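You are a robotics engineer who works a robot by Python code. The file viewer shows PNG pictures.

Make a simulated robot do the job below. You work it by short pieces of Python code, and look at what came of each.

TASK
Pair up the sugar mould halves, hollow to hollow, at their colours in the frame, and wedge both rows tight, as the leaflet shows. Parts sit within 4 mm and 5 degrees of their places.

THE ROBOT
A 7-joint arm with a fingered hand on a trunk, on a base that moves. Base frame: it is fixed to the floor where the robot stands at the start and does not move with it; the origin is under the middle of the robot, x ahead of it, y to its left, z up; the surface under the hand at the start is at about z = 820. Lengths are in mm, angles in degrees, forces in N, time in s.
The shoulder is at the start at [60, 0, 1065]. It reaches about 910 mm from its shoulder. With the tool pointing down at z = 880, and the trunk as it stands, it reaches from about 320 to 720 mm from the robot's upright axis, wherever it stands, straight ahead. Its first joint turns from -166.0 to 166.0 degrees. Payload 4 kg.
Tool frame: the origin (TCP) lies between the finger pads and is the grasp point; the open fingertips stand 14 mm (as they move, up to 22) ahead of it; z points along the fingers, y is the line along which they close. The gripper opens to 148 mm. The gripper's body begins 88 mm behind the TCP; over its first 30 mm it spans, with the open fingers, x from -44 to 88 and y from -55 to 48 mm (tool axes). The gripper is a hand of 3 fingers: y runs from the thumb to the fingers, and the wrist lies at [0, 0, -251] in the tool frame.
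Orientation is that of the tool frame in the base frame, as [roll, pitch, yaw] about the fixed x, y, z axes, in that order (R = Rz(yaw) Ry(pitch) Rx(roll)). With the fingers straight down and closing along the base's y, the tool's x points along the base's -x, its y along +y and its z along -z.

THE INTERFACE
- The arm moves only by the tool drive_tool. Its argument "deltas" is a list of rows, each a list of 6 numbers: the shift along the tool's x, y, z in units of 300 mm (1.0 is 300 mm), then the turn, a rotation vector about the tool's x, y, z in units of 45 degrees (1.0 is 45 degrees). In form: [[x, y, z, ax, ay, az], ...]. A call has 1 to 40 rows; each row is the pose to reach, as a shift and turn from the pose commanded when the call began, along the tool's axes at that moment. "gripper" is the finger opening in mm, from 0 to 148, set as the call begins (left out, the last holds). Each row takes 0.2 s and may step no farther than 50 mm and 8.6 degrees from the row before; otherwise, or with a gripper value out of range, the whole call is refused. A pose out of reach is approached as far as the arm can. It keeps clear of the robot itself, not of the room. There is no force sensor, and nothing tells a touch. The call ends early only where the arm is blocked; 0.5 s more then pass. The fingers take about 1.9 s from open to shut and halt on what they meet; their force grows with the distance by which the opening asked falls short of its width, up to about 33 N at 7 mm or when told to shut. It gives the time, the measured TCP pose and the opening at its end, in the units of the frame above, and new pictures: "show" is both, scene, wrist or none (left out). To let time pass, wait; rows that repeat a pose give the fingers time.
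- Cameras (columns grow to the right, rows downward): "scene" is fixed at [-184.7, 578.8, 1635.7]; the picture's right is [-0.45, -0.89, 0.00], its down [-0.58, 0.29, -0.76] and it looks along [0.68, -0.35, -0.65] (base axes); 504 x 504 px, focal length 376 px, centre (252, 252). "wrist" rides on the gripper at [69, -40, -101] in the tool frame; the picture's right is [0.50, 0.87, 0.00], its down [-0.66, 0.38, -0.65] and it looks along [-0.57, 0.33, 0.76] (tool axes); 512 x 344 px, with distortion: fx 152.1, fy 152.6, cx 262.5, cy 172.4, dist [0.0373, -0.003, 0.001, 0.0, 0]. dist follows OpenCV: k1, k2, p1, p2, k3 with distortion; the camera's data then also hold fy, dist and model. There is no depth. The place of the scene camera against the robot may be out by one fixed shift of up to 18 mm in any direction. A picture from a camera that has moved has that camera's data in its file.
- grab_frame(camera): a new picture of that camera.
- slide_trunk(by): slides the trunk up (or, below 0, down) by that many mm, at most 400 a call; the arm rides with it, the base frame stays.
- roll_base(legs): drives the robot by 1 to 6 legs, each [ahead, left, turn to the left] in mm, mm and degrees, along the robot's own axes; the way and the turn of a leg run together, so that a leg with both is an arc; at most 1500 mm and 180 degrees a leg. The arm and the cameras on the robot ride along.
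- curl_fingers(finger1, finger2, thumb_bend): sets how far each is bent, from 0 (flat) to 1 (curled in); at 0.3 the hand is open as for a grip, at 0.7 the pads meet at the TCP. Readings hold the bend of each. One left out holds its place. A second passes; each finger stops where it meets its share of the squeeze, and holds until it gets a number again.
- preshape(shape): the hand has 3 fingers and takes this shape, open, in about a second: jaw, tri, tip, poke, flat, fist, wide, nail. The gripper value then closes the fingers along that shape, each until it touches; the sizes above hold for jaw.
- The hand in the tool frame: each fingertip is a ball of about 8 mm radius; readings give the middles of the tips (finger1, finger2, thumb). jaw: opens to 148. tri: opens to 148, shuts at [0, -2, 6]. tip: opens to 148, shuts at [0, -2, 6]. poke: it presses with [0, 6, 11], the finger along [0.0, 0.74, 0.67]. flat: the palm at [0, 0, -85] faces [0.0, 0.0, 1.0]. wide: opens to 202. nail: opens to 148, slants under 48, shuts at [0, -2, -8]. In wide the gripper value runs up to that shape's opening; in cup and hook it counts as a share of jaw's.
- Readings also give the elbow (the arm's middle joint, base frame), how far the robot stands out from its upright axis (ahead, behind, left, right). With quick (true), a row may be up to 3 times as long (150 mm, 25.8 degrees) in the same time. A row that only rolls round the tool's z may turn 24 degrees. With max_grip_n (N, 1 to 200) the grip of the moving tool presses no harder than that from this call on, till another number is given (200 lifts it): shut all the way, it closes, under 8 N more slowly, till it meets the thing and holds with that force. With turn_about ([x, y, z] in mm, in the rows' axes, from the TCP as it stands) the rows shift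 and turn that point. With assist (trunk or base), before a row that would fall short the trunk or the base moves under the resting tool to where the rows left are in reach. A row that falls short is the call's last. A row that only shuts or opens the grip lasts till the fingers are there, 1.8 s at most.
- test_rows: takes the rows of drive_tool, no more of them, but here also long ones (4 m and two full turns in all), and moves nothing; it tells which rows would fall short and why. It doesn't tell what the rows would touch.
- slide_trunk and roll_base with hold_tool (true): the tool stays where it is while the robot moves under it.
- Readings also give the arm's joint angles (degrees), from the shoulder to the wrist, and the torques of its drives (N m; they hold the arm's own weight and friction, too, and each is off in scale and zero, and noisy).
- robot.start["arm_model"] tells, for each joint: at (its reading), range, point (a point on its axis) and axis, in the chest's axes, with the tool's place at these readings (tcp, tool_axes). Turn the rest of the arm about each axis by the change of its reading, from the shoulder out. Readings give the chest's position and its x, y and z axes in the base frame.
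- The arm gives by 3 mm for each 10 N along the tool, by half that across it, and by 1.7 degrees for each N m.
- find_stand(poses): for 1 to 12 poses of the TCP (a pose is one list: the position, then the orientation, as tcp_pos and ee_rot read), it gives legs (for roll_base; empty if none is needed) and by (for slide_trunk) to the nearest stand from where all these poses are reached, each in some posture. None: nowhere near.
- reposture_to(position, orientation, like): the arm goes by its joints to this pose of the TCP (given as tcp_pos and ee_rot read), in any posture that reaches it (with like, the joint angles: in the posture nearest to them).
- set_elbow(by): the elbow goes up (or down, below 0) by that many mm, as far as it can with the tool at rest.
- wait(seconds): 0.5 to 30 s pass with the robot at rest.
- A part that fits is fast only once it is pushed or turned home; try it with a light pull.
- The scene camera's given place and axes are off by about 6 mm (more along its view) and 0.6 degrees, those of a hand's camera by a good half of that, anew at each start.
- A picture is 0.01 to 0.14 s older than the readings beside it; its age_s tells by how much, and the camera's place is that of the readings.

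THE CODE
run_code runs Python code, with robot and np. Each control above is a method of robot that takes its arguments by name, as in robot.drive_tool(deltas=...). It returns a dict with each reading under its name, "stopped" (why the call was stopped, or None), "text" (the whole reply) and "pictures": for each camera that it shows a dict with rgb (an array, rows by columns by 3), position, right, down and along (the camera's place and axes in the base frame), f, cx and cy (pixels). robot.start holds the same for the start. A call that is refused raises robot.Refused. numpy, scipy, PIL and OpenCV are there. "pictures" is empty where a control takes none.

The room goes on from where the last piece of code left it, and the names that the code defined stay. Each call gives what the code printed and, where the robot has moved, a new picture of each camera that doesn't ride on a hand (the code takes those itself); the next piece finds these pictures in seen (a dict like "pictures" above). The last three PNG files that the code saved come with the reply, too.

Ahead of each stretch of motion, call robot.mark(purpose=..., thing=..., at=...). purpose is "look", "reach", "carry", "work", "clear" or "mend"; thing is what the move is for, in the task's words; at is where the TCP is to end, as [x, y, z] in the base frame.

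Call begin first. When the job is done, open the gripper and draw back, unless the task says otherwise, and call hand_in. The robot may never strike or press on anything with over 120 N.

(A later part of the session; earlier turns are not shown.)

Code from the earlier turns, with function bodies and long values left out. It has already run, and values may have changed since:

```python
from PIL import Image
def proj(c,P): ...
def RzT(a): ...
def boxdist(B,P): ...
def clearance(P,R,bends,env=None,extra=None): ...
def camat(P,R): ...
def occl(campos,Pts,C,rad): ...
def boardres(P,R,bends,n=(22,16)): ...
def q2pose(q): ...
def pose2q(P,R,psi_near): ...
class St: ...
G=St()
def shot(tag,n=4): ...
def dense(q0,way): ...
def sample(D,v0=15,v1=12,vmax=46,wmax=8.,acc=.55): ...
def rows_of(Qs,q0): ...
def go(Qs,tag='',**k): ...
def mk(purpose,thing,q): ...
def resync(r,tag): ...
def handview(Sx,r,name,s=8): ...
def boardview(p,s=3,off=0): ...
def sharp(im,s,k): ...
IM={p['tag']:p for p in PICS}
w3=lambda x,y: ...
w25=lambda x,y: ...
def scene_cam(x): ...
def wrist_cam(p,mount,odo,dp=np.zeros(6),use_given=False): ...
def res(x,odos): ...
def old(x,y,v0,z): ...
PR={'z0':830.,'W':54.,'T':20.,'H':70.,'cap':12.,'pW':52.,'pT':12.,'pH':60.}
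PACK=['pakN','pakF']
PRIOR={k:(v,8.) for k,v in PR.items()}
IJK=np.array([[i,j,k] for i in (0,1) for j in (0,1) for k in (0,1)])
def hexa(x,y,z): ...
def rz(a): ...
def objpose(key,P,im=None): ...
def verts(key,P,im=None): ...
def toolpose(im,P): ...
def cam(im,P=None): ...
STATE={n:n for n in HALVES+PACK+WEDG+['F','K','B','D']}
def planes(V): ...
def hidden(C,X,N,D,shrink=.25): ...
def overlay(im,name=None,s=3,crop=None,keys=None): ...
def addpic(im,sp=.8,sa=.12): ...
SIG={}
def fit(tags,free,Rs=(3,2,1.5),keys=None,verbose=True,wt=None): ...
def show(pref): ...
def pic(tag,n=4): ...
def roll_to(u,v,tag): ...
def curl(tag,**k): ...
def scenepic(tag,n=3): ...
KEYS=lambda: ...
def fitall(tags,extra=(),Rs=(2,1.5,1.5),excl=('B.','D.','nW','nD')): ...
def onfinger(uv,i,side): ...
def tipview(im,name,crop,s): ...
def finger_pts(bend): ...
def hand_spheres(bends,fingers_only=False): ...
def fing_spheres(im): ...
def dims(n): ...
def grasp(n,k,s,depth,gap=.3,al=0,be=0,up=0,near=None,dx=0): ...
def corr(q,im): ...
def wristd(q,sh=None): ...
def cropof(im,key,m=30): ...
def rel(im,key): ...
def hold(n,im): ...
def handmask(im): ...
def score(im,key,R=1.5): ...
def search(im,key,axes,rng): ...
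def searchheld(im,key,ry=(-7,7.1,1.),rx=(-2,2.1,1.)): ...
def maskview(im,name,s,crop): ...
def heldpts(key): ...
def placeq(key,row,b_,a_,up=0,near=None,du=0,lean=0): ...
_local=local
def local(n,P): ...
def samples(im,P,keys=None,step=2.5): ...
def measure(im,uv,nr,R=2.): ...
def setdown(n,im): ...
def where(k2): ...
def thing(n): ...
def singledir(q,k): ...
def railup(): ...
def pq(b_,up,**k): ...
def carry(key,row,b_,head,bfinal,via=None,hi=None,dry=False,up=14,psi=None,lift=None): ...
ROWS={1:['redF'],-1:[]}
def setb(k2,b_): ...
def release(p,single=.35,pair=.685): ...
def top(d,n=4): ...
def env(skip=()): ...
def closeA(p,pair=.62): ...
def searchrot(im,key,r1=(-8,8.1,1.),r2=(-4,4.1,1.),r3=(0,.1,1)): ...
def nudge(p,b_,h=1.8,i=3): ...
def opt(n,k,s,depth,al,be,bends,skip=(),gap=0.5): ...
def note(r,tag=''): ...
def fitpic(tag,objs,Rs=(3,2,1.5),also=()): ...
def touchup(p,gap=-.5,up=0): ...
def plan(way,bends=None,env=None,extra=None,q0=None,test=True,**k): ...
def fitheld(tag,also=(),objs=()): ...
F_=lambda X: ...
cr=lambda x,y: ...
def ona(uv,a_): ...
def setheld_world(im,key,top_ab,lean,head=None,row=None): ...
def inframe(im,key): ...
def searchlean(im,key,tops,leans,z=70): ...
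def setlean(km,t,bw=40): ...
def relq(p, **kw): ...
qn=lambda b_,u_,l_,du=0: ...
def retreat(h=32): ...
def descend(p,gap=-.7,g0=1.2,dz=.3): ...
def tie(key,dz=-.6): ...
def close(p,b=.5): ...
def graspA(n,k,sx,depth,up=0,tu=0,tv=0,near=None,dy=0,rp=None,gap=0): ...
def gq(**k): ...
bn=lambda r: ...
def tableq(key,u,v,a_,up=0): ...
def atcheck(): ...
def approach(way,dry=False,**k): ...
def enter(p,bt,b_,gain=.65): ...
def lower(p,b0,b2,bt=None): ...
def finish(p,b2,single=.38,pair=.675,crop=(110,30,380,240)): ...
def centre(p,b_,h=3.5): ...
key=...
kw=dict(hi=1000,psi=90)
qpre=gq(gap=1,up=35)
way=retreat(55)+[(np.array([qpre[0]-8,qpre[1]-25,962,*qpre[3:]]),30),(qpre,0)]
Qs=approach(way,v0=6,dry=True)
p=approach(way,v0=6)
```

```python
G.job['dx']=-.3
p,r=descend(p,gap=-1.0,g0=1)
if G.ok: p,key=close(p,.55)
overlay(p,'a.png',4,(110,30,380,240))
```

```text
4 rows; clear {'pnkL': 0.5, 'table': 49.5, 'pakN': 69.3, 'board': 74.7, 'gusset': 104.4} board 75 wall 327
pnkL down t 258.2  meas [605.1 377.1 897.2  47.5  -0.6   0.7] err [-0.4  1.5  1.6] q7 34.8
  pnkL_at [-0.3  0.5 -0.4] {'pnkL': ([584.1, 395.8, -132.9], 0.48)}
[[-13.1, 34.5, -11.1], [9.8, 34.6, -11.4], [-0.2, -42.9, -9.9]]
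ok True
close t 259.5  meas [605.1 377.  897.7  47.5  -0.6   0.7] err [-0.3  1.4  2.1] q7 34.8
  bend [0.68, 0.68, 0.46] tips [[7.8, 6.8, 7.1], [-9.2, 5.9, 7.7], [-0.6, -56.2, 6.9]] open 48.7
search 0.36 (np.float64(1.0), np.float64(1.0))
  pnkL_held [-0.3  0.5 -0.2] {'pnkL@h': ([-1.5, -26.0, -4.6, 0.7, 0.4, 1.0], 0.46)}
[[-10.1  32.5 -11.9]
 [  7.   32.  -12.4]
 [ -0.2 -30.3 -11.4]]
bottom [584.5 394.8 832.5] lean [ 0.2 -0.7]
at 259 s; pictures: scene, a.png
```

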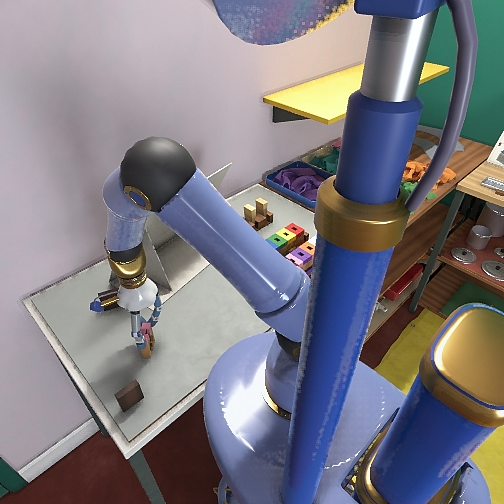

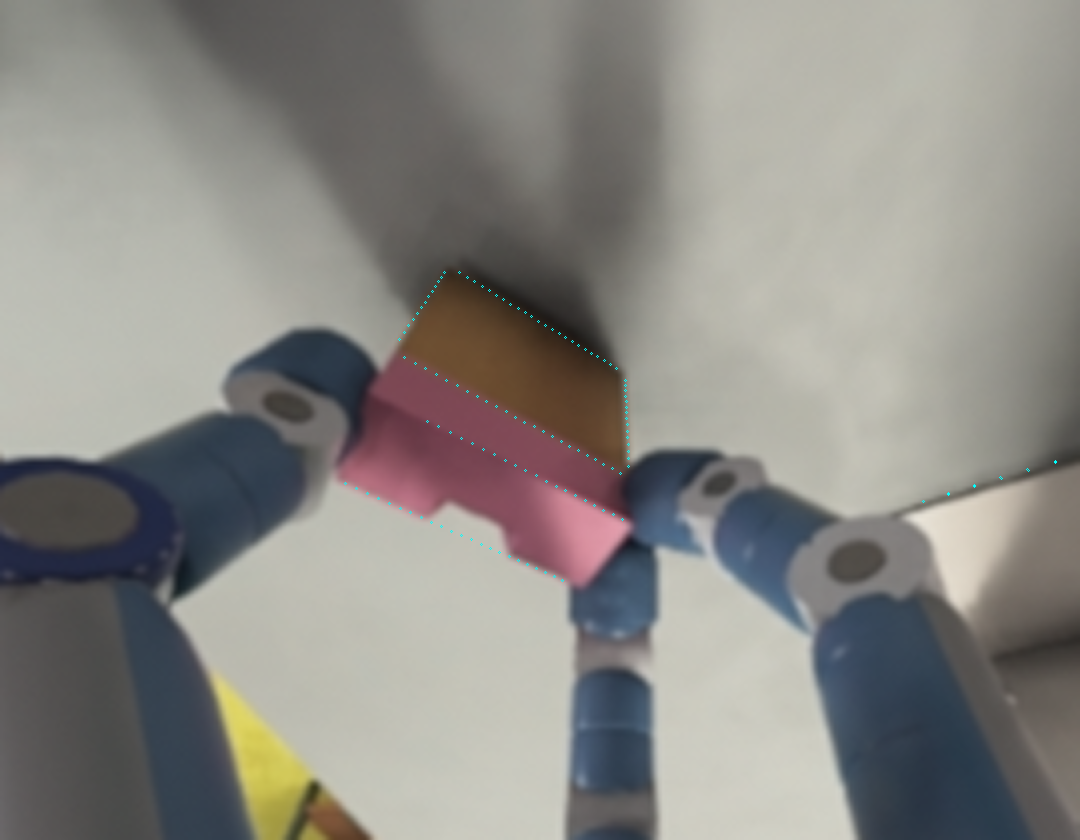

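```python
kw=dict(hi=992,psi=90)
Qs=carry(key,-1,164,-90,151.2,dry=True,**kw); print(Qs.round())
if min(v for k,v in G.worst.items() if k not in ('pnkL','table'))>6:
    p,bt=carry(key,-1,164,-90,151.2,**kw); overlay(p,'a.png',4,(110,30,380,240))
```

```text
[522.1 -18.8 950.7  91.5  -0.2  -0.2]
14 rows; clear {'table': 4.7, 'pnkR': 10.8, 'F2': 11.5, 'F8': 12.2, 'F3': 12.5} board 71 wall 329
[[605. 376. 908.  47.  -1.   1.]
 [605. 376. 930.  47.  -1.   1.]
 [605. 372. 966.  48.  -1.   1.]
 [598. 339. 990.  51.  -1.   1.]
 [589. 296. 990.  56.  -1.   1.]
 [580. 252. 990.  61.  -1.   0.]
 [571. 209. 990.  66.  -1.   0.]
 [562. 165. 990.  71.  -1.   0.]
 [552. 122. 990.  75.  -1.   0.]
 [543.  79. 990.  80.  -1.   0.]
 [534.  35. 990.  85.  -1.  -0.]
 [526.  -4. 984.  90.  -1.  -0.]
 [523. -19. 964.  91.  -1.  -0.]
 [523. -21. 949.  91.  -1.  -0.]]
[522.1 -18.8 950.7  91.5  -0.2  -0.2]
14 rows; clear {'table': 4.7, 'pnkR': 10.8, 'F2': 11.5, 'F8': 12.2, 'F3': 12.5} board 71 wall 329
pnkL carry t 262.6  meas [522.6 -18.4 954.2  91.4  -0.4  -0.1] err [-0.   2.4  5.4] q7 -61.5
  pnkL_over [ 1.7  1.1 -2. ] {'pnkL@h': ([-1.2, -25.7, -4.6, 1.1, 0.1, 1.2], 0.53)}
pnkL@h bottom [  2.1 165.1  43.4] top [  2.8 165.3 113.4] heading -90.1 lean 0.2
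at 263 s; pictures: scene, a.png
```

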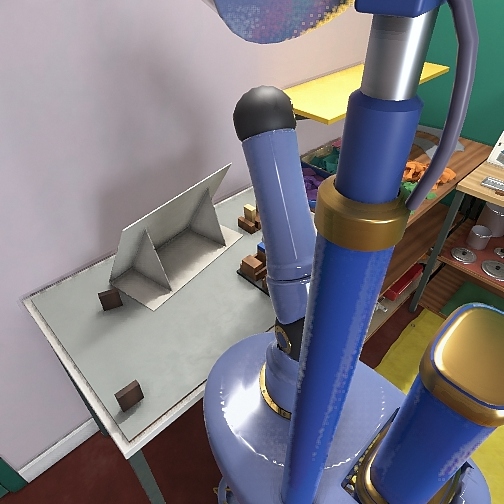

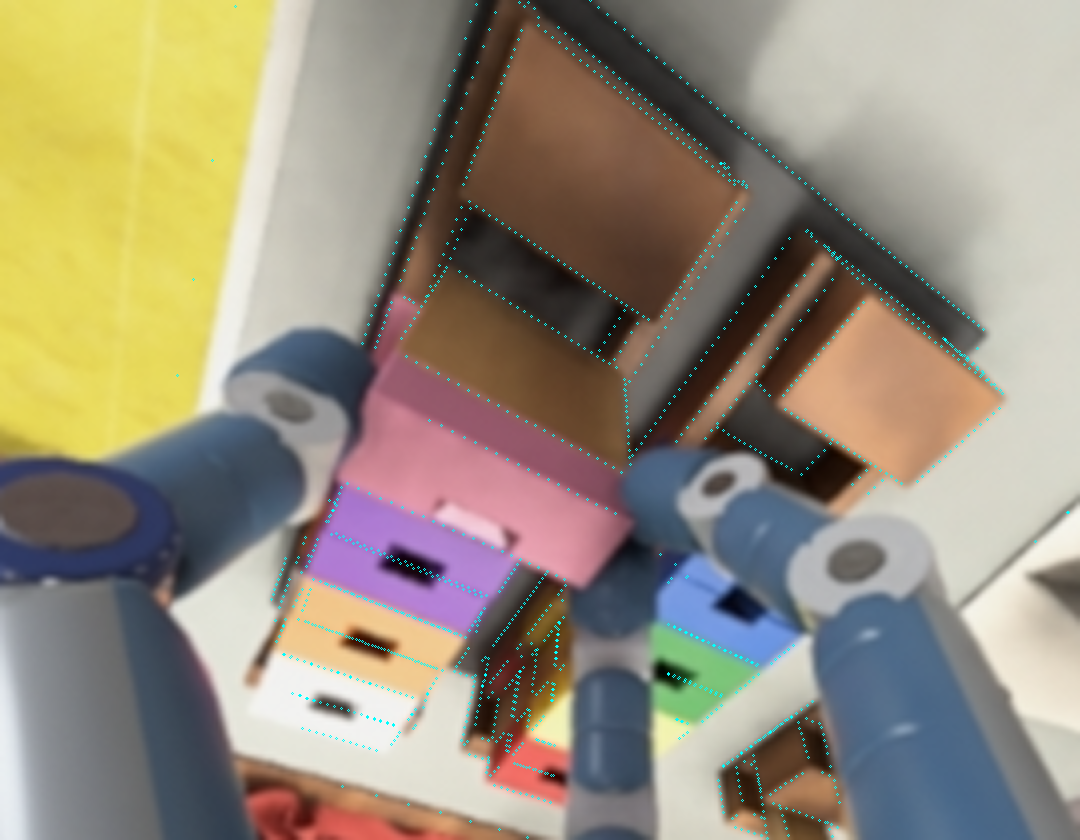

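```python
assert G.sc>.35
p=finish(p,150.9)
```

```text
pnkL@h bottom [  2.1 165.1  43.4] top [  2.8 165.3 113.4] heading -90.1 lean 0.2
pnkL centre t 263.7  meas [520.5 -26.  938.8  91.5  -0.    0.2] err [-0.1  2.6  1.7] q7 -64.2
  pnkL_over2 [ 0.6 -0.1 -0.9] {'pnkL@h': ([-1.1, -26.2, -4.6, 0.5, 0.1, 0.7], 0.58)}
pnkL@h bottom [ -0.9 156.9  28.9] top [ -1.4 156.9  98.9] heading -89.7 lean 0.0
pnkL enter t 264.6  meas [521.8 -26.2 932.9  91.   -0.3  -0.2] err [0.2 2.6 2. ] q7 -63.6
  pnkL_in [ 0.3 -1.  -1.2] {'pnkL@h': ([-1.2, -26.2, -4.6, 0.6, 0.1, 0.6], 0.56)}
pnkL@h bottom [ -0.5 155.7  22.9] top [ -0.5 156.2  92.9] heading -90.1 lean 0.4
entered True
pnkL lower t 265.9  meas [520.6 -32.6 909.7  91.3  -0.4   0.3] err [-1.4  1.4  1.5] q7 -66.0
  pnkL_down [ 2.1  0.8 -0.9] {'pnkL@h': ([-1.0, -25.8, -4.6, 0.7, 2.1, 1.2], 0.46)}
pnkL@h bottom [  0.6 153.4   0. ] top [  0.8 150.9  70. ] heading -90.4 lean -2.1
ok True
open t 267.0  meas [521.4 -32.5 908.4  91.3  -0.3   0.2] err [-0.6  1.6  0.2] q7 -66.0
  bend [0.67, 0.67, 0.39] tips [[11.8, 6.8, 6.2], [-11.7, 7.3, 6.1], [0.4, -71.0, 6.2]] open 63.4
fit {'pnkL_rel': (905, 0.26)}
{'whiL': [-0.8, 10.0, 90.0], 'whiN': [-0.7, 29.9, -90.2], 'oraR': [-0.6, 50.0, 89.8], 'oraL': [2.7, 70.0, -90.1], 'purR': [-0.6, 90.0, 89.8], 'purL': [0.1, 110.9, -89.9], 'pnkR': [-0.9, 130.9, 90.1], 'pnkL': [0.1, 150.9, -90.3]} [[-13.4, 32.9, -11.5], [10.1, 33.9, -11.5], [-0.1, -44.6, -11.1]]
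at 267 s; pictures: scene, a.png
```

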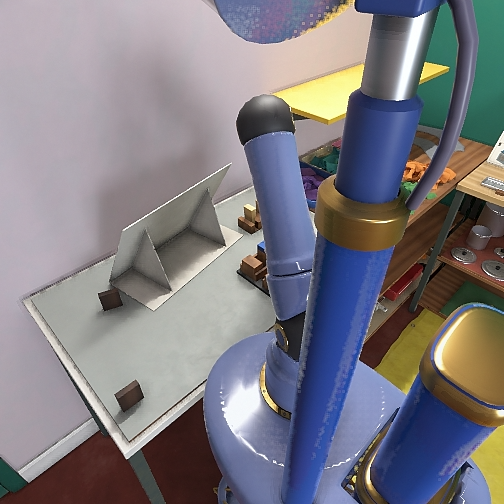

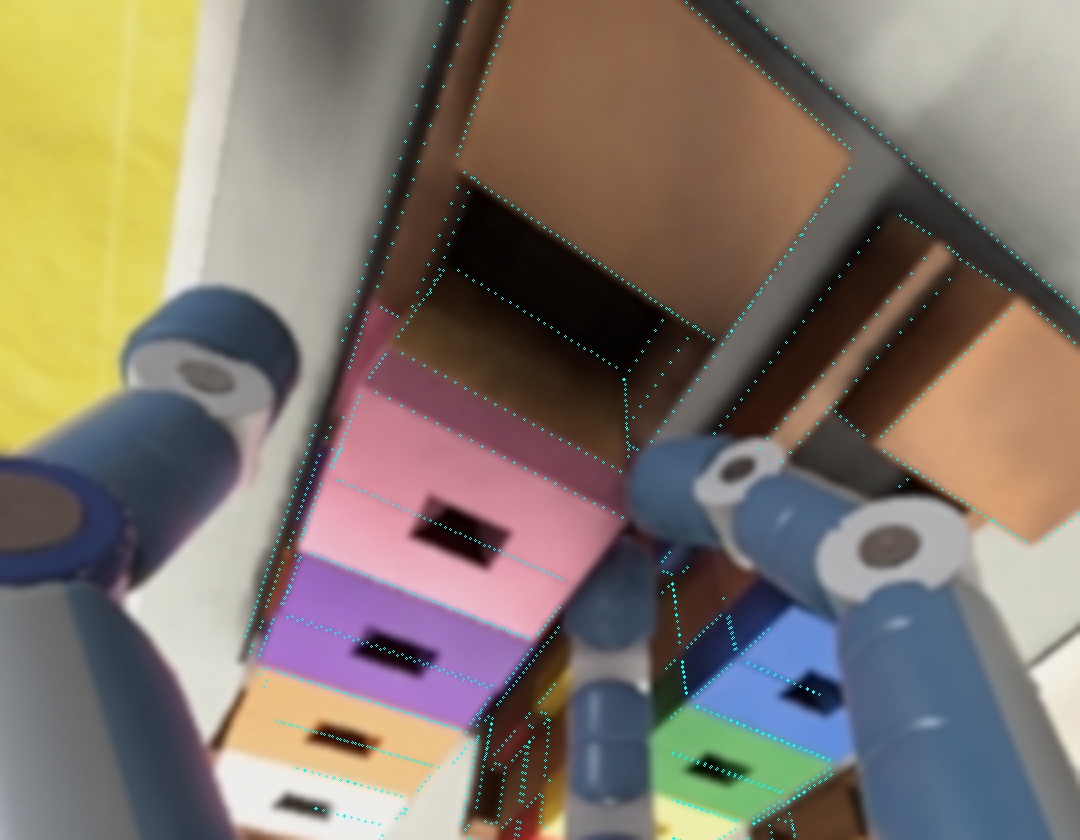

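```python
for t,f in (('leaf','a.png'),('leaf2','b.png')):
    I=boardview(IM[t],3); Image.fromarray(sharp(I,4,1.2)).save(f); print(I.shape)
```

```text
(1119, 1455, 3)
(1119, 1455, 3)
at 267 s; pictures: a.png, b.png
```

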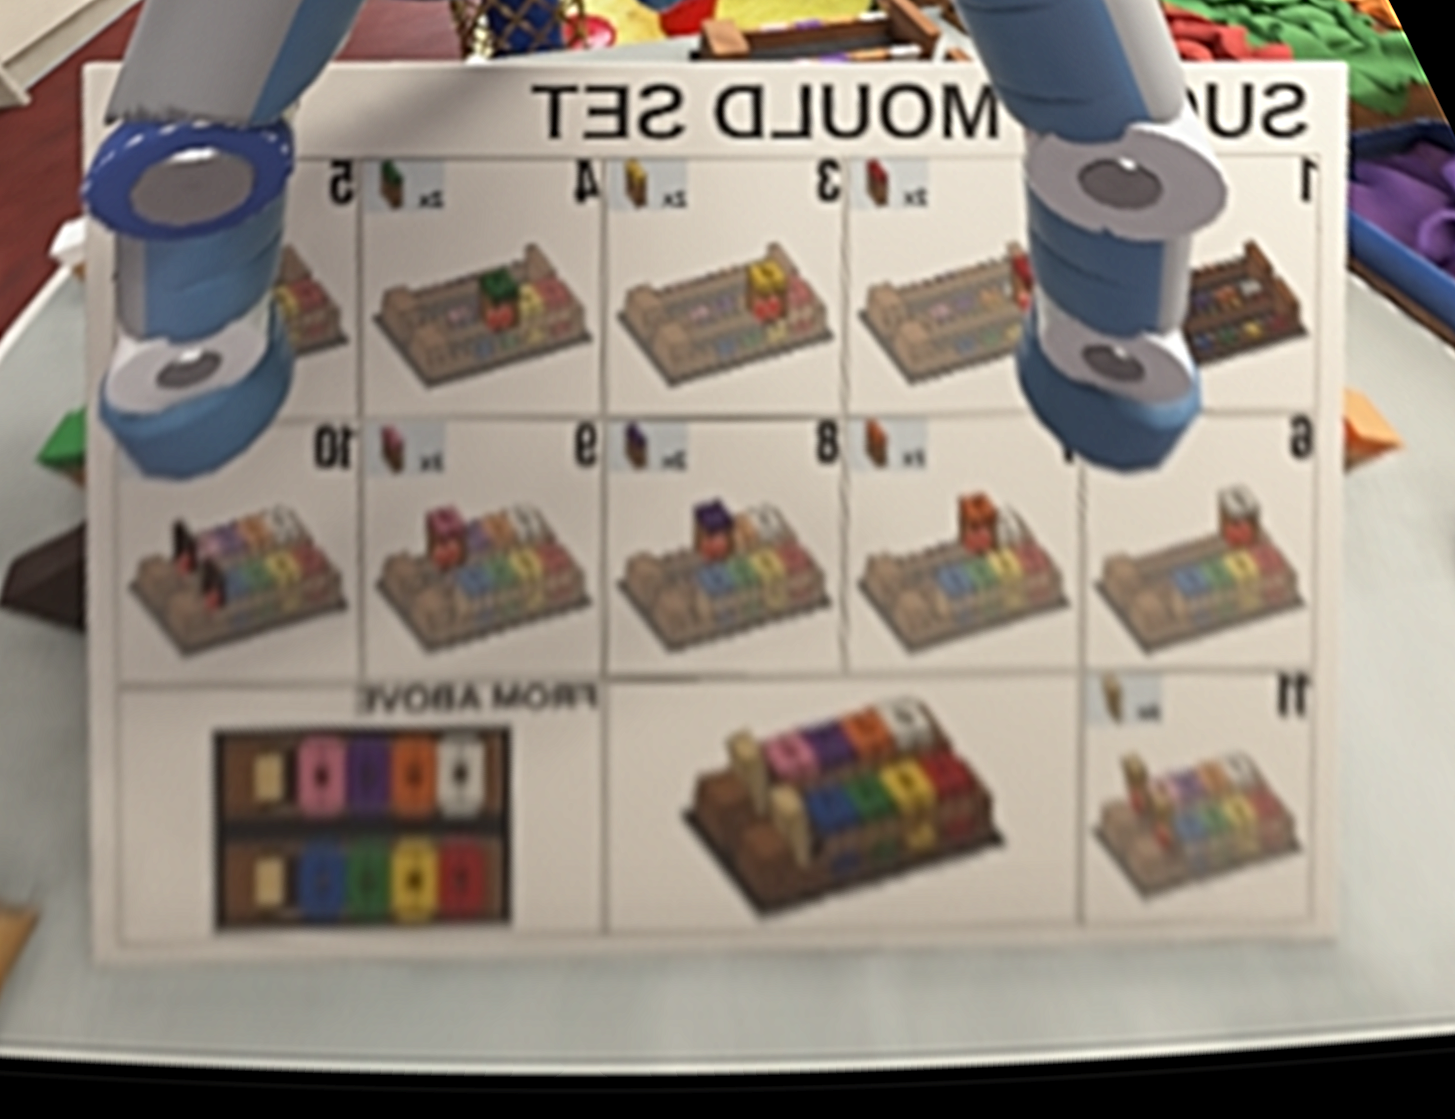

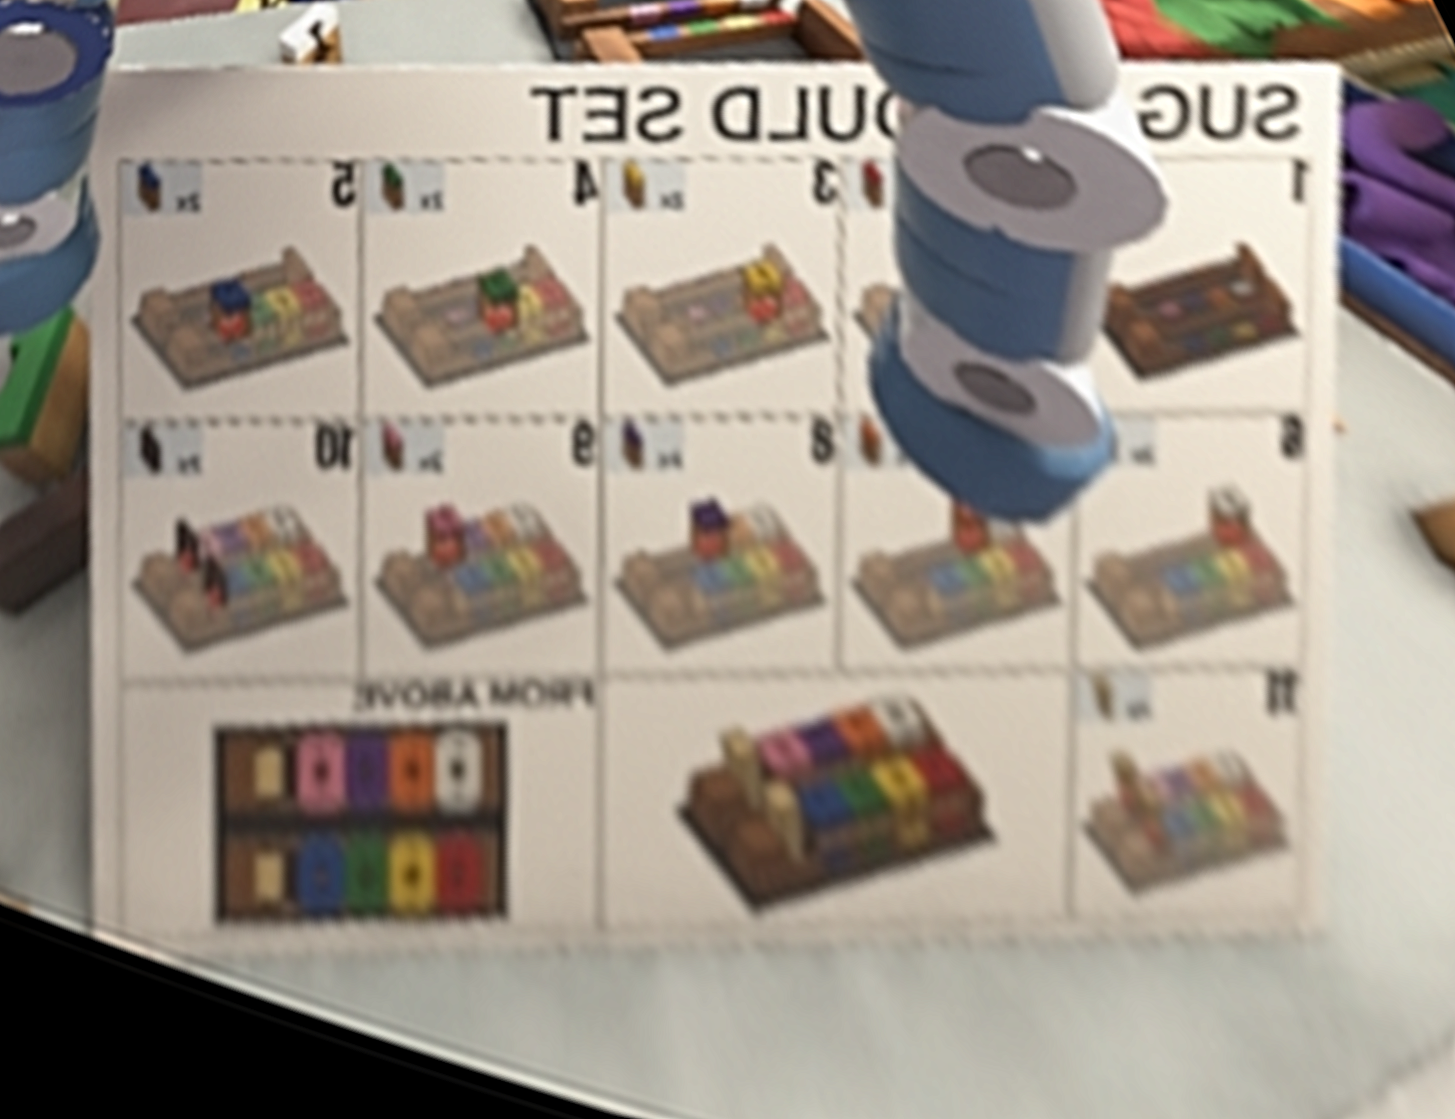

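```python
_local_old=_local
def _local(n,P):
    if n in PACK:
        V=hexa((-P['pT']/2,P['pT']/2),(-P['pW']/2,P['pW']/2),(0,P['pH'])); lo=IJK[:,2]==0
        V[lo,0]=P.get(n+'S',0)+(IJK[lo,0]-.5)*(P['pT']+P.get('pD',0)); return [V]
    return _local_old(n,P)
def vis(key,minn=25):
    out=[]
    for t,im in IM.items():
        if 'state' not in im or key not in im['state'].values() or (t+':x') not in PR: continue
        try: o,uv,nr=samples(im,PR,[key])
        except Exception as e: continue
        if len(o)>=minn: out.append((t,len(o),round(score(im,key),2),round(float(np.linalg.norm(cam(im)['position']-objpose(key,PR,im)[0])))))
    return out
for k in ('pakN','pakF','wdgL','wdgR'): print(k,vis(k,40))
```

```text
pakN [('L1', 45, 0.99, 325), ('grnN_pre', 64, 0.72, 212), ('grnN_at', 57, 0.69, 187), ('grnN_held', 59, 0.62, 186), ('whiL_pre', 63, 0.75, 290), ('whiL_at', 73, 0.79, 266), ('whiL_held', 68, 0.84, 267), ('pnkL_pre', 40, 0.73, 248)]
pakF [('L1', 47, 0.57, 324), ('yelL_pre', 44, 0.6, 295), ('grnF_pre', 57, 0.51, 230), ('grnF_at', 52, 0.39, 201), ('grnF_held', 51, 0.42, 201), ('purL_pre', 44, 0.43, 200), ('purL_at', 55, 0.45, 161), ('purL_held', 55, 0.44, 164), ('pnkL_pre', 59, 0.57, 259)]
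wdgL [('yelR_over', 50, 0.68, 312), ('yelR_down', 58, 0.73, 287), ('yelR_rel', 40, 0.79, 287), ('preL', 47, 0.3, 323), ('yelL_over', 41, 0.64, 323), ('whiL_over', 49, 0.56, 366), ('whiL_over2', 50, 0.5, 364), ('whiL_down', 53, 0.5, 345), ('whiL_rel', 53, 0.49, 344), ('whiN_down', 50, 0.54, 348), ('whiN_rel', 50, 0.56, 348)]
wdgR [('redN_at', 48, 0.57, 172), ('redN_held', 47, 0.55, 172), ('yelR_pre', 55, 0.55, 253), ('preL', 41, 0.54, 350), ('oraR_pre', 67, 0.59, 240), ('oraR_at', 63, 0.59, 211), ('oraR_held', 56, 0.57, 211), ('purR_pre', 54, 0.61, 200), ('purR_at', 47, 0.49, 166), ('purR_held', 48, 0.42, 166)]
at 267 s; pictures: none, as the robot has not moved
```

```python
for k_,s_ in (('pD',4),('pakNS',3),('pakFS',3)): PR[k_]=0.; PRIOR[k_]=(0.,s_)
tags=['L1','grnN_pre','grnN_at','whiL_pre','whiL_at','pnkL_pre','yelL_pre','grnF_pre','grnF_at','purL_pre','purL_at','oraL_pre']
fr=['pT','pW','pH','pD','pakNS','pakFS']+[n+'.'+c for n in PACK for c in 'uva']+[t+':'+c for t in tags for c in 'xyzabc']
fit(tags,fr,Rs=(3,2,1.5))
print({k:(round(float(PR[k]),2),round(float(SIG[k]),2)) for k in fr if ':' not in k})
print(vis('pakN',40),vis('pakF',40))
def cropkey(t,key,m=14,s=6):
    im=IM[t]; uv=proj(cam(im),np.concatenate(verts(key,PR,im))); x0,y0=np.maximum(uv.min(0)-m,0).astype(int); x1,y1=np.minimum(uv.max(0)+m,im['rgb'].shape[1::-1]).astype(int)
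    return overlay(im,None,s,(x0,y0,x1,y1),[key])
def sheet(Is,name,W=1800):
    rows=[];cur=[];w=0
    for I in Is:
        if w+I.shape[1]>W and cur: rows.append(cur);cur=[];w=0
        cur.append(I);w+=I.shape[1]
    rows.append(cur); H=sum(max(I.shape[0] for I in r) for r in rows); out=np.zeros((H,max(sum(I.shape[1] for I in r) for r in rows),3),np.uint8); y=0
    for r in rows:
        x=0
        for I in r: out[y:y+I.shape[0],x:x+I.shape[1]]=I; x+=I.shape[1]
        y+=max(I.shape[0] for I in r)
    Image.fromarray(out).save(name)
sheet([cropkey(t,k,s=5) for t,k in [('grnN_at','pakN'),('whiL_at','pakN'),('pnkL_pre','pakN'),('L1','pakN'),('grnF_at','pakF'),('purL_at','pakF'),('pnkL_pre','pakF'),('L1','pakF'),('yelL_pre','pakF')]],'a.png')
```

```text
fit {'L1': (532, 0.22), 'grnN_pre': (463, 0.21), 'grnN_at': (415, 0.2), 'whiL_pre': (277, 0.2), 'whiL_at': (296, 0.18), 'pnkL_pre': (317, 0.21), 'yelL_pre': (406, 0.26), 'grnF_pre': (565, 0.24), 'grnF_at': (499, 0.25), 'purL_pre': (140, 0.12), 'purL_at': (176, 0.2), 'oraL_pre': (121, 0.19)}
{'pT': (14.54, 0.1), 'pW': (51.73, 0.12), 'pH': (60.08, 0.16), 'pD': (-0.8, 0.34), 'pakNS': (0.21, 0.25), 'pakFS': (-0.14, 0.18), 'pakN.u': (487.43, 0.19), 'pakN.v': (500.21, 0.09), 'pakN.a': (-1.56, 0.3), 'pakF.u': (776.25, 0.11), 'pakF.v': (389.65, 0.11), 'pakF.a': (-19.43, 0.23)}
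[('L1', 45, 0.95, 325), ('grnN_pre', 64, 0.73, 213), ('grnN_at', 57, 0.69, 187), ('grnN_held', 58, 0.59, 186), ('whiL_pre', 63, 0.82, 290), ('whiL_at', 73, 0.88, 266), ('whiL_held', 69, 0.86, 266), ('pnkL_pre', 40, 0.8, 248)] [('L1', 47, 0.57, 324), ('yelL_pre', 44, 0.67, 295), ('grnF_pre', 58, 0.55, 230), ('grnF_at', 53, 0.49, 200), ('grnF_held', 51, 0.49, 201), ('purL_pre', 44, 0.54, 201), ('purL_at', 56, 0.54, 161), ('purL_held', 54, 0.21, 164), ('pnkL_pre', 59, 0.57, 259)]
at 267 s; pictures: a.png
```

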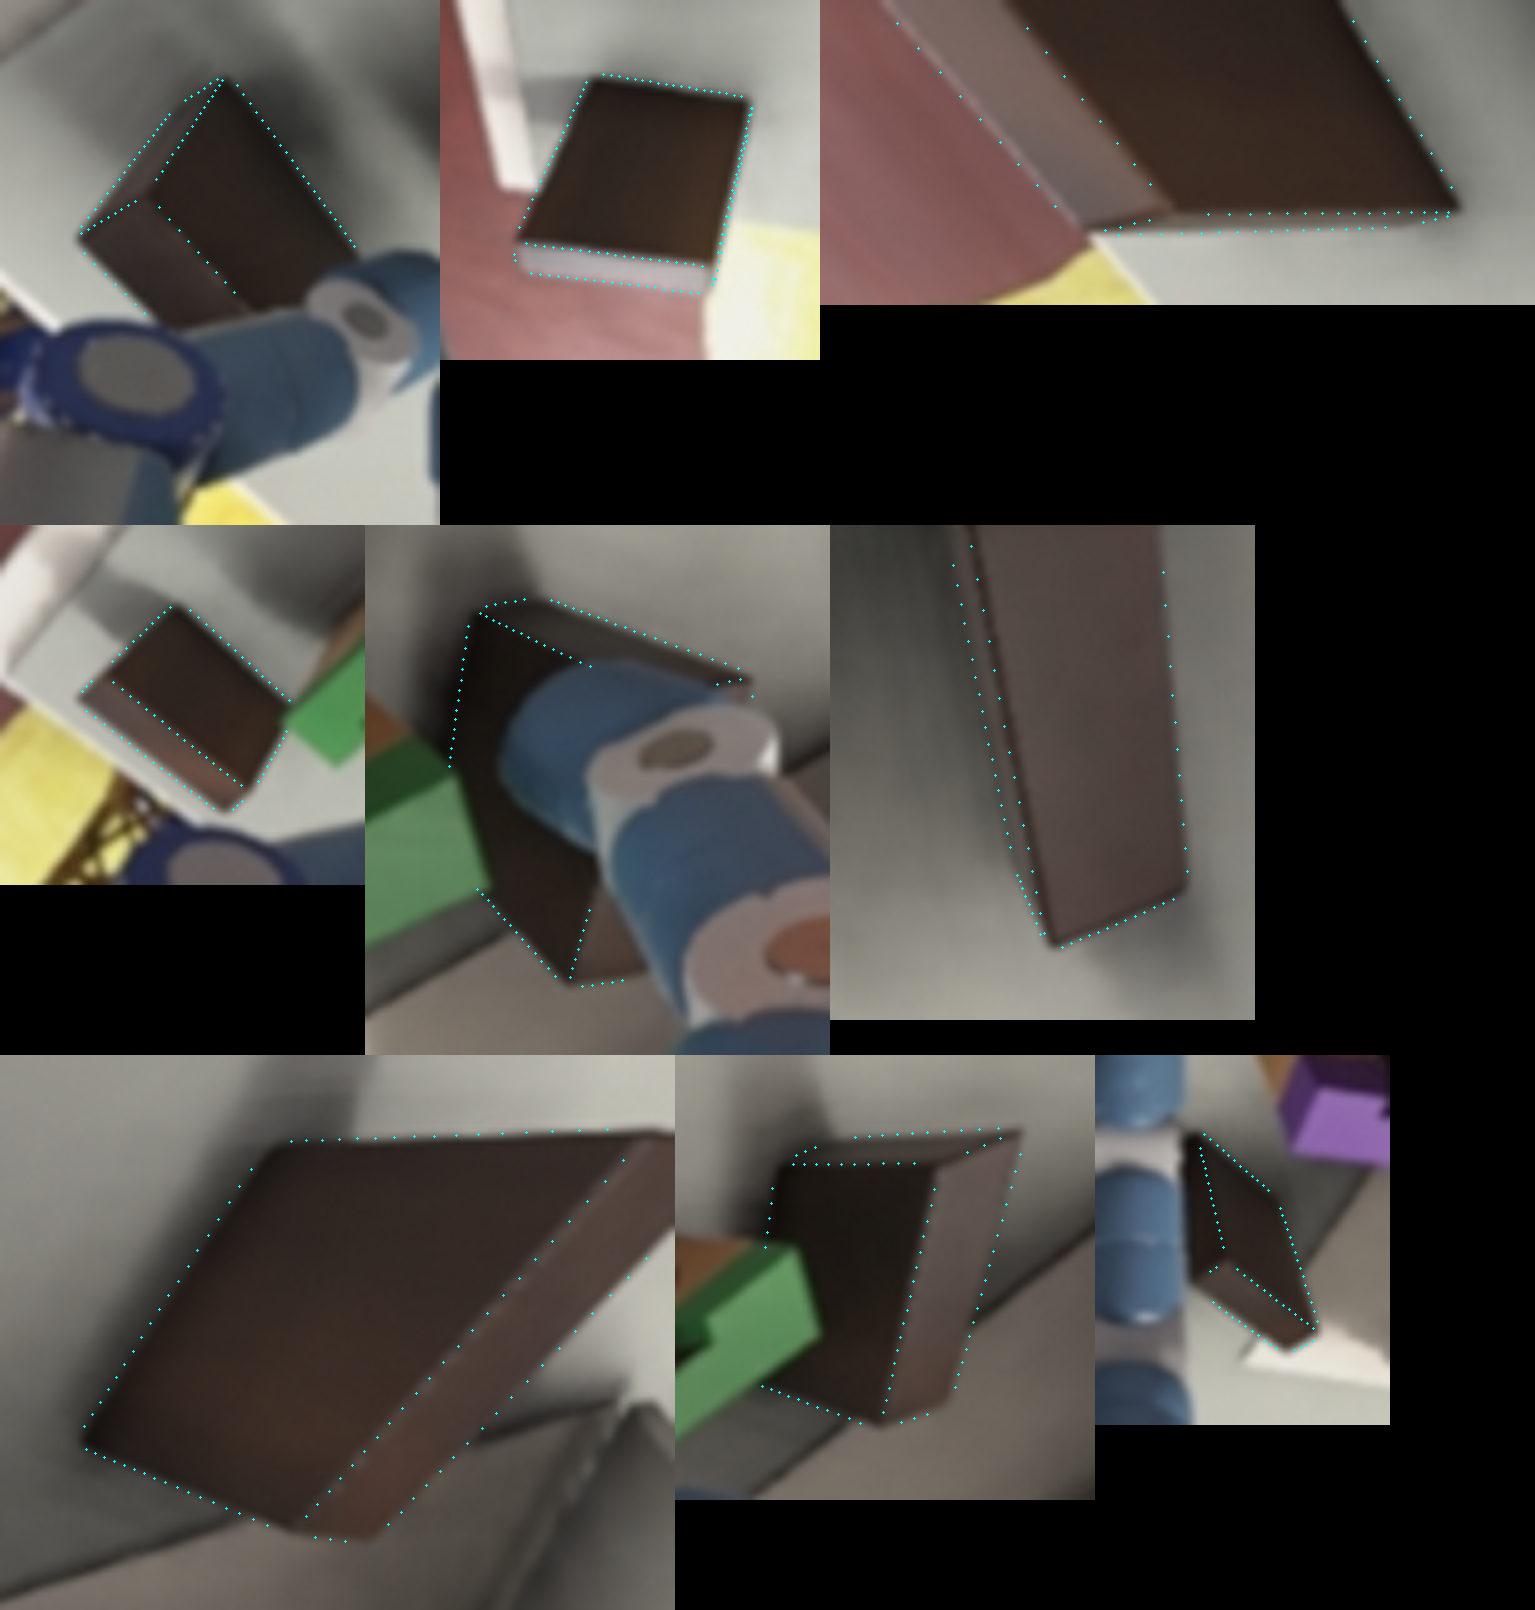

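```python
_local=_local_old
for k_,v_ in (('pT',14.25),('pW',51.9),('pH',60.)): PR[k_]=v_
for al,be in [(0,0),(2,0),(3,-3),(3,3),(5,0)]:
    q=grasp('pakF',2,-1,13,gap=.5,al=al,be=be,near=150); print(al,be,q.round(),wristd(q),top(clearance(*q2pose(q),G.r['bend'],env(['pakF'])),4))
q=grasp('pakN',2,1,13,gap=.5,near=60); print(q.round(),wristd(q),top(clearance(*q2pose(q),G.r['bend'],env(['pakN'])),4))
q=grasp('pakN',2,-1,13,gap=.5,near=150); print(q.round(),wristd(q),top(clearance(*q2pose(q),G.r['bend'],env(['pakN'])),4))
print({m:where(STATE[m]).round(1).tolist() for m in ROWS[1]})
print(G.r['bend'],G.force)
```

```text
0 0 [786. 418. 885. 161.   0.   0.] 593.6 {'board': 24.3, 'table': 39.0, 'gusset': 82.8, 'wall': 148.4}
2 0 [786. 418. 885. 161.  -1.  -2.] 598.8 {'board': 24.6, 'table': 38.9, 'gusset': 83.8, 'wall': 147.8}
3 -3 [787. 418. 885. 161.  -4.  -2.] 612.3 {'board': 21.7, 'table': 38.2, 'gusset': 83.4, 'wall': 134.5}
3 3 [786. 419. 885. 160.   2.  -4.] 590.5 {'board': 27.8, 'table': 38.2, 'gusset': 84.5, 'wall': 150.1}
5 0 [787. 419. 885. 161.  -2.  -5.] 606.7 {'board': 24.8, 'table': 38.8, 'gusset': 84.6, 'wall': 144.2}
[487. 470. 885.  -2.   0.   0.] 343.5 {'table': 39.0, 'board': 225.5, 'pakF': 237.6, 'gusset': 253.2}
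[488. 531. 885. 178.   0.   0.] 384.6 {'table': 39.0, 'board': 259.6, 'pakF': 275.9, 'gusset': 289.6}
{'redF': [0.4, 9.9, 90.0], 'redN': [1.5, 30.0, -89.9], 'yelR': [0.3, 49.9, 90.1], 'yelL': [0.8, 69.9, -89.8], 'grnF': [1.2, 89.8, 90.1], 'grnN': [1.0, 110.5, -89.8], 'bluR': [0.9, 130.4, 89.4], 'bluL': [0.6, 150.6, -88.6]}
[0.67, 0.67, 0.39] 11
at 267 s; pictures: none, as the robot has not moved
```

```python
G.job=dict(n='pakF',k=2,s=-1,depth=14,al=1,be=2,dx=0,near=150); REF=['grnF_at','L1','pnkL_pre','purL_at']
qpre=gq(gap=1,up=33); print(qpre,wristd(qpre),wristd(gq()))
way=retreat(50)+[(np.array([610,440,960,148,1,-1.]),90),(np.array([770,448,945,160,1,-2.]),30),(qpre,0)]
Qs=approach(way,v0=6,dry=True); print(Qs.round())
```

```text
[786.3 418.9 917.  160.6   1.6  -1.6] 590.1 588.7
19 rows; clear {'pnkL': -0.3, 'pnkR': 1.0, 'purL': 6.8, 'pakF': 14.0, 'F2': 15.7} board 17 wall 150
[[525. -34. 915.  91.  -0.   0.]
 [525. -34. 928.  91.  -0.   0.]
 [525. -32. 950.  92.  -0.   0.]
 [532.   2. 958.  96.  -0.   0.]
 [539.  46. 958. 101.  -0.   0.]
 [547.  90. 959. 106.  -0.  -0.]
 [555. 134. 959. 111.   0.  -0.]
 [563. 178. 959. 117.   0.  -0.]
 [571. 222. 959. 122.   0.  -0.]
 [579. 266. 959. 127.   0.  -1.]
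 [587. 310. 959. 132.   1.  -1.]
 [595. 354. 960. 138.   1.  -1.]
 [609. 396. 959. 143.   1.  -1.]
 [638. 429. 957. 149.   1.  -1.]
 [680. 443. 953. 153.   1.  -1.]
 [724. 446. 949. 157.   1.  -2.]
 [764. 443. 941. 159.   1.  -2.]
 [781. 429. 927. 160.   1.  -2.]
 [786. 419. 917. 161.   2.  -2.]]
at 267 s; pictures: scene
```

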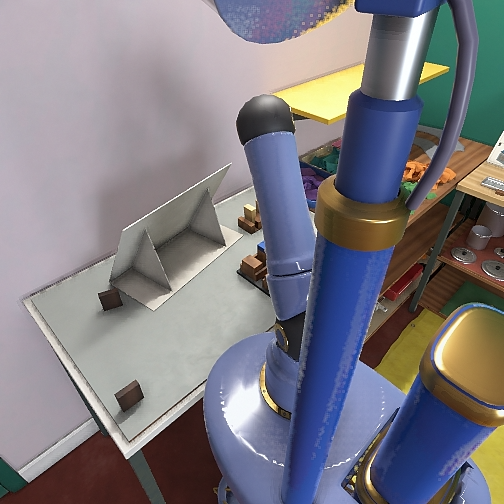

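```python
qpre=gq(gap=3.5,up=31)
way=retreat(50)+[(np.array([610,445,960,148,1,-1.]),90),(np.array([770,452,940,160,1,-2.]),30),(qpre,0)]
p=approach(way,v0=6); overlay(p,'a.png',3)
```

```text
19 rows; clear {'pnkL': -0.3, 'pnkR': 1.0, 'purL': 6.8, 'pakF': 11.3, 'F2': 15.7} board 19 wall 149
pakF pre t 271.3  meas [790.  423.8 914.9 160.4   1.5  -1.6] err [ 2.8  2.6 -0.1] q7 -56.5
  pakF_pre [-0.9  1.4 -0.1] {'pakF': ([776.2, 389.6, -19.1], 0.55)}
[[-10.6, 45.0, 16.2], [12.9, 44.8, 17.1], [0.0, -32.9, 17.9]]
at 271 s; pictures: scene, a.png
```

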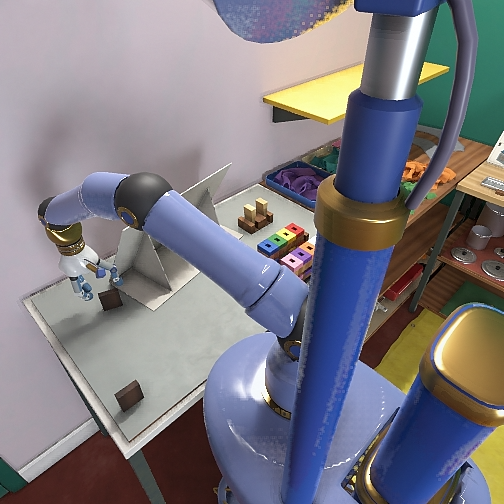

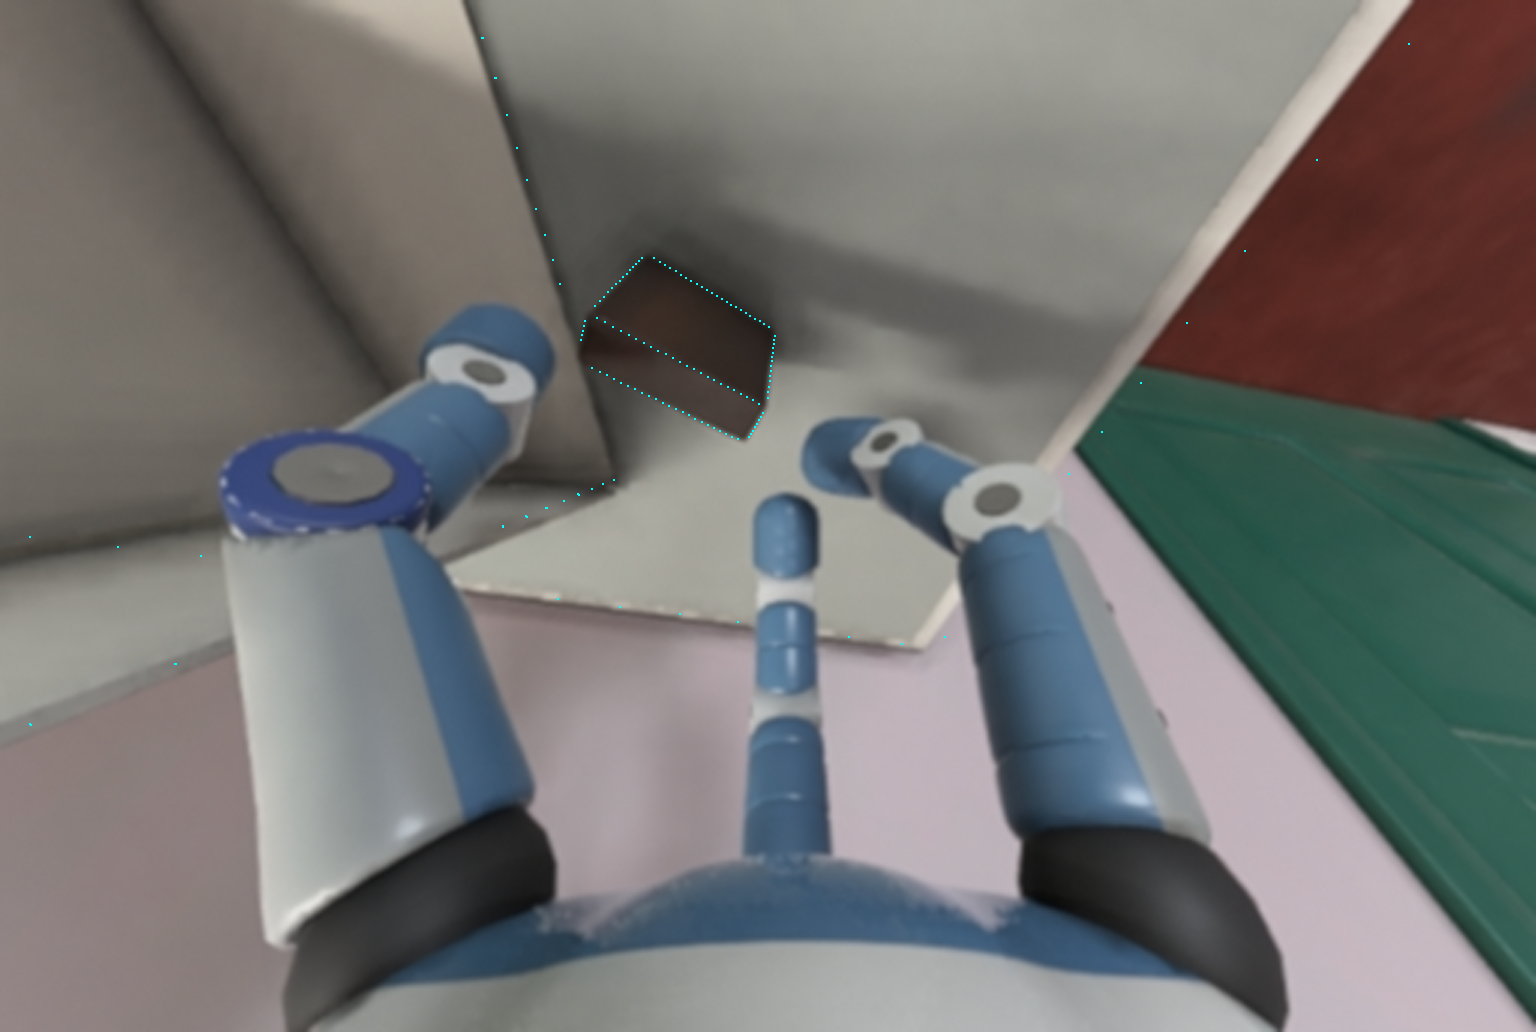

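```python
def descend2(p,gap=-.7,g0=1.2,dz=.3,hi=None):
    n=G.job['n']; hi=hi or G.job['depth']+9
    Qs=plan([(corr(gq(gap=g0+.8,up=hi),p),4),(corr(gq(gap=g0,up=7+dz),p),4),(corr(gq(gap=gap,up=dz),p),0)],env=env(),v0=10,v1=5,test=False)
    go(Qs,n+' down'); p=pic(n+'_at'); fitpic(n+'_at',[STATE[n]],also=[n+'_pre']+REF); r=rel(p,STATE[n]); print(r.round(1).tolist())
    k=G.job['k']; pr=np.delete(r,k,0).mean(0); G.ok=abs(pr[0])<1.8 and abs(r[k,0])<2.5 and -2<abs(pr[1])-dims(n)[1]/2-8<3 and abs(-pr[2]-G.job['depth'])<3 and r[k,2]<-5
    print('ok',G.ok); return p,r
p,r=descend2(p,gap=-1.2,g0=.5)
if G.ok: p,key=close(p,.55)
overlay(p,'a.png',4,(110,30,380,240))
```

```text
4 rows; clear {'pakF': -1.9, 'board': 18.6, 'table': 38.0, 'gusset': 78.5, 'wall': 150.4} board 19 wall 150
pakF down t 272.4  meas [784.2 415.  885.8 160.9   1.5  -1.6] err [1.2 2.3 1.3] q7 -58.7
  pakF_at [-0.4  1.2  1.3] {'pakF': ([776.2, 389.6, -19.1], 0.49)}
[[-12.8, 34.5, -11.5], [10.7, 34.5, -10.7], [-1.4, -43.2, -9.8]]
ok True
close t 273.6  meas [784.  414.9 886.1 160.9   1.5  -1.6] err [1.  2.2 1.6] q7 -58.7
  bend [0.67, 0.67, 0.47] tips [[8.5, 6.9, 7.9], [-9.1, 7.5, 8.1], [0.0, -55.4, 7.0]] open 47.4
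search 0.37 (np.float64(2.0), np.float64(0.0))
  pakF_held [-0. -0. -0.] {'pakF@h': ([-2.1, -25.3, -3.8, 0.3, 0.8, 0.7], 0.45)}
[[-10.5  31.9 -12.6]
 [  7.1  32.8 -12. ]
 [ -1.3 -30.2 -10.5]]
bottom [776.8 390.4 830.4] lean [ 0.8 -0. ]
at 274 s; pictures: scene, a.png
```

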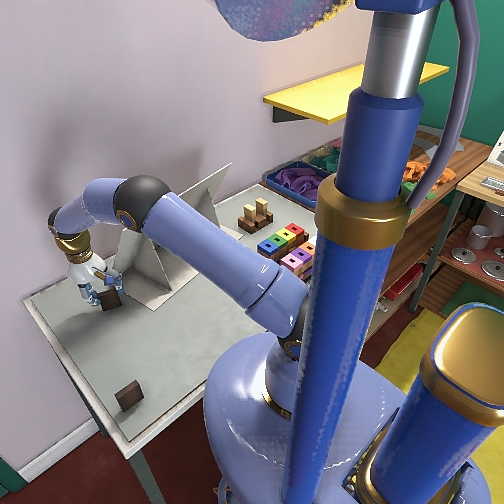

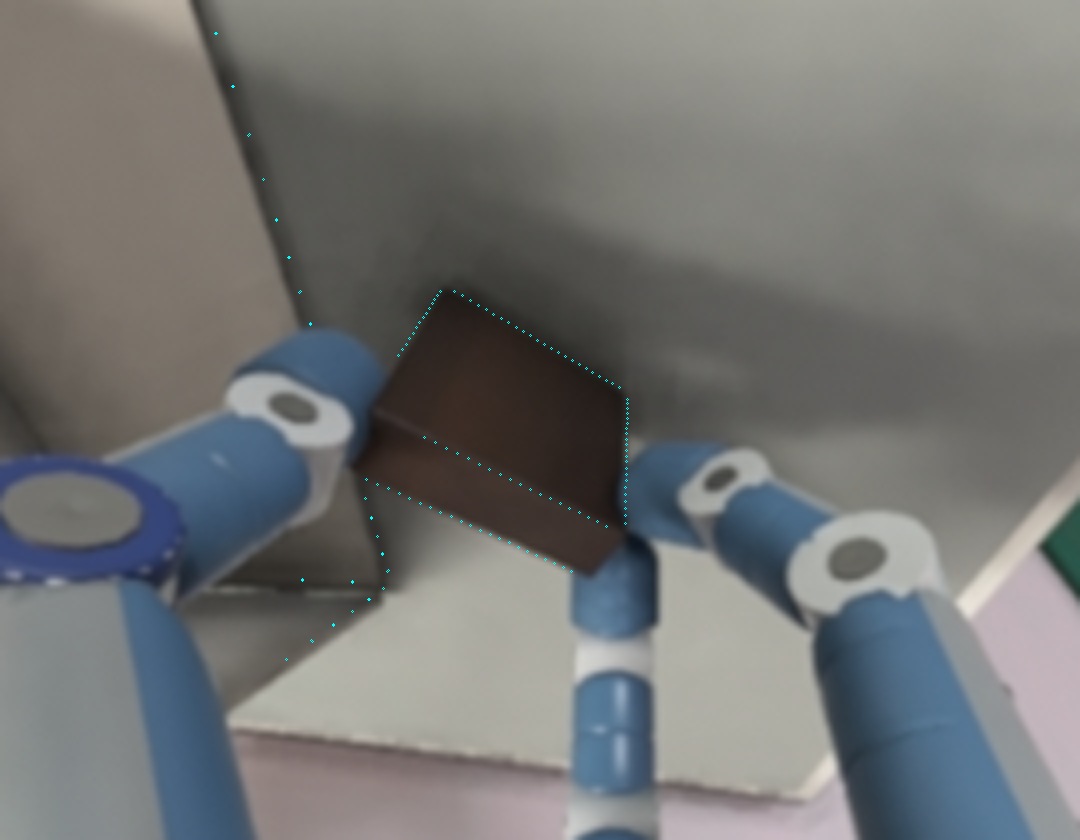

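```python
for c in 'xyzabc': PR['pakF_held:'+c]=PR['pakF_at:'+c]
PRIOR[key+'.z']=(PR[key+'.z']-.4,.4)
kw=dict(via=[(610,450,965,148,1,-1)],hi=925,psi=90,lift=np.array([-12,36,0,0,0,0.]))
G.key,G.row,G.head=key,1,-90
off=corr(np.zeros(6),IM['pakF_held']); qp=pq(175.5,railup()+14,near=90); q0=G.q-off; print(qp,off)
way=[(q0+[0,3,14,0,0,0],10),(q0+[-20,36,40,0,0,0],30),(np.array([610,450,965,148,1,-1.]),90),(qp+[0,0,40,0,0,0],25),(qp,0)]
way=[(q_+off,r_) for q_,r_ in way]
Qs=plan(way,env=env(),extra=heldpts(key),v0=8); print(Qs.round())
```

```text
[615.4  -7.  941.2  90.9  -0.7  -2.6] [-0.9 -3.5 -2.9  0.2  0.2 -0.1]
18 rows; clear {'table': 1.6, 'bluL': 3.7, 'F14': 5.5, 'F15': 10.9, 'F20': 11.2} board 25 wall 153
[[783. 415. 894. 161.   2.  -2.]
 [777. 426. 906. 161.   2.  -2.]
 [760. 444. 922. 161.   2.  -2.]
 [720. 448. 935. 157.   2.  -1.]
 [677. 447. 946. 154.   1.  -1.]
 [637. 432. 956. 149.   1.  -1.]
 [614. 396. 963. 142.   1.  -1.]
 [610. 352. 965. 136.   1.  -1.]
 [611. 308. 967. 131.   1.  -2.]
 [611. 263. 969. 125.   1.  -2.]
 [612. 219. 970. 120.   0.  -2.]
 [612. 175. 972. 114.   0.  -2.]
 [613. 130. 973. 109.   0.  -2.]
 [613.  86. 975. 103.  -0.  -2.]
 [614.  42. 976.  98.  -0.  -3.]
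 [614.   1. 975.  92.  -0.  -3.]
 [614. -10. 954.  91.  -1.  -3.]
 [614. -10. 938.  91.  -1.  -3.]]
at 274 s; pictures: scene
```

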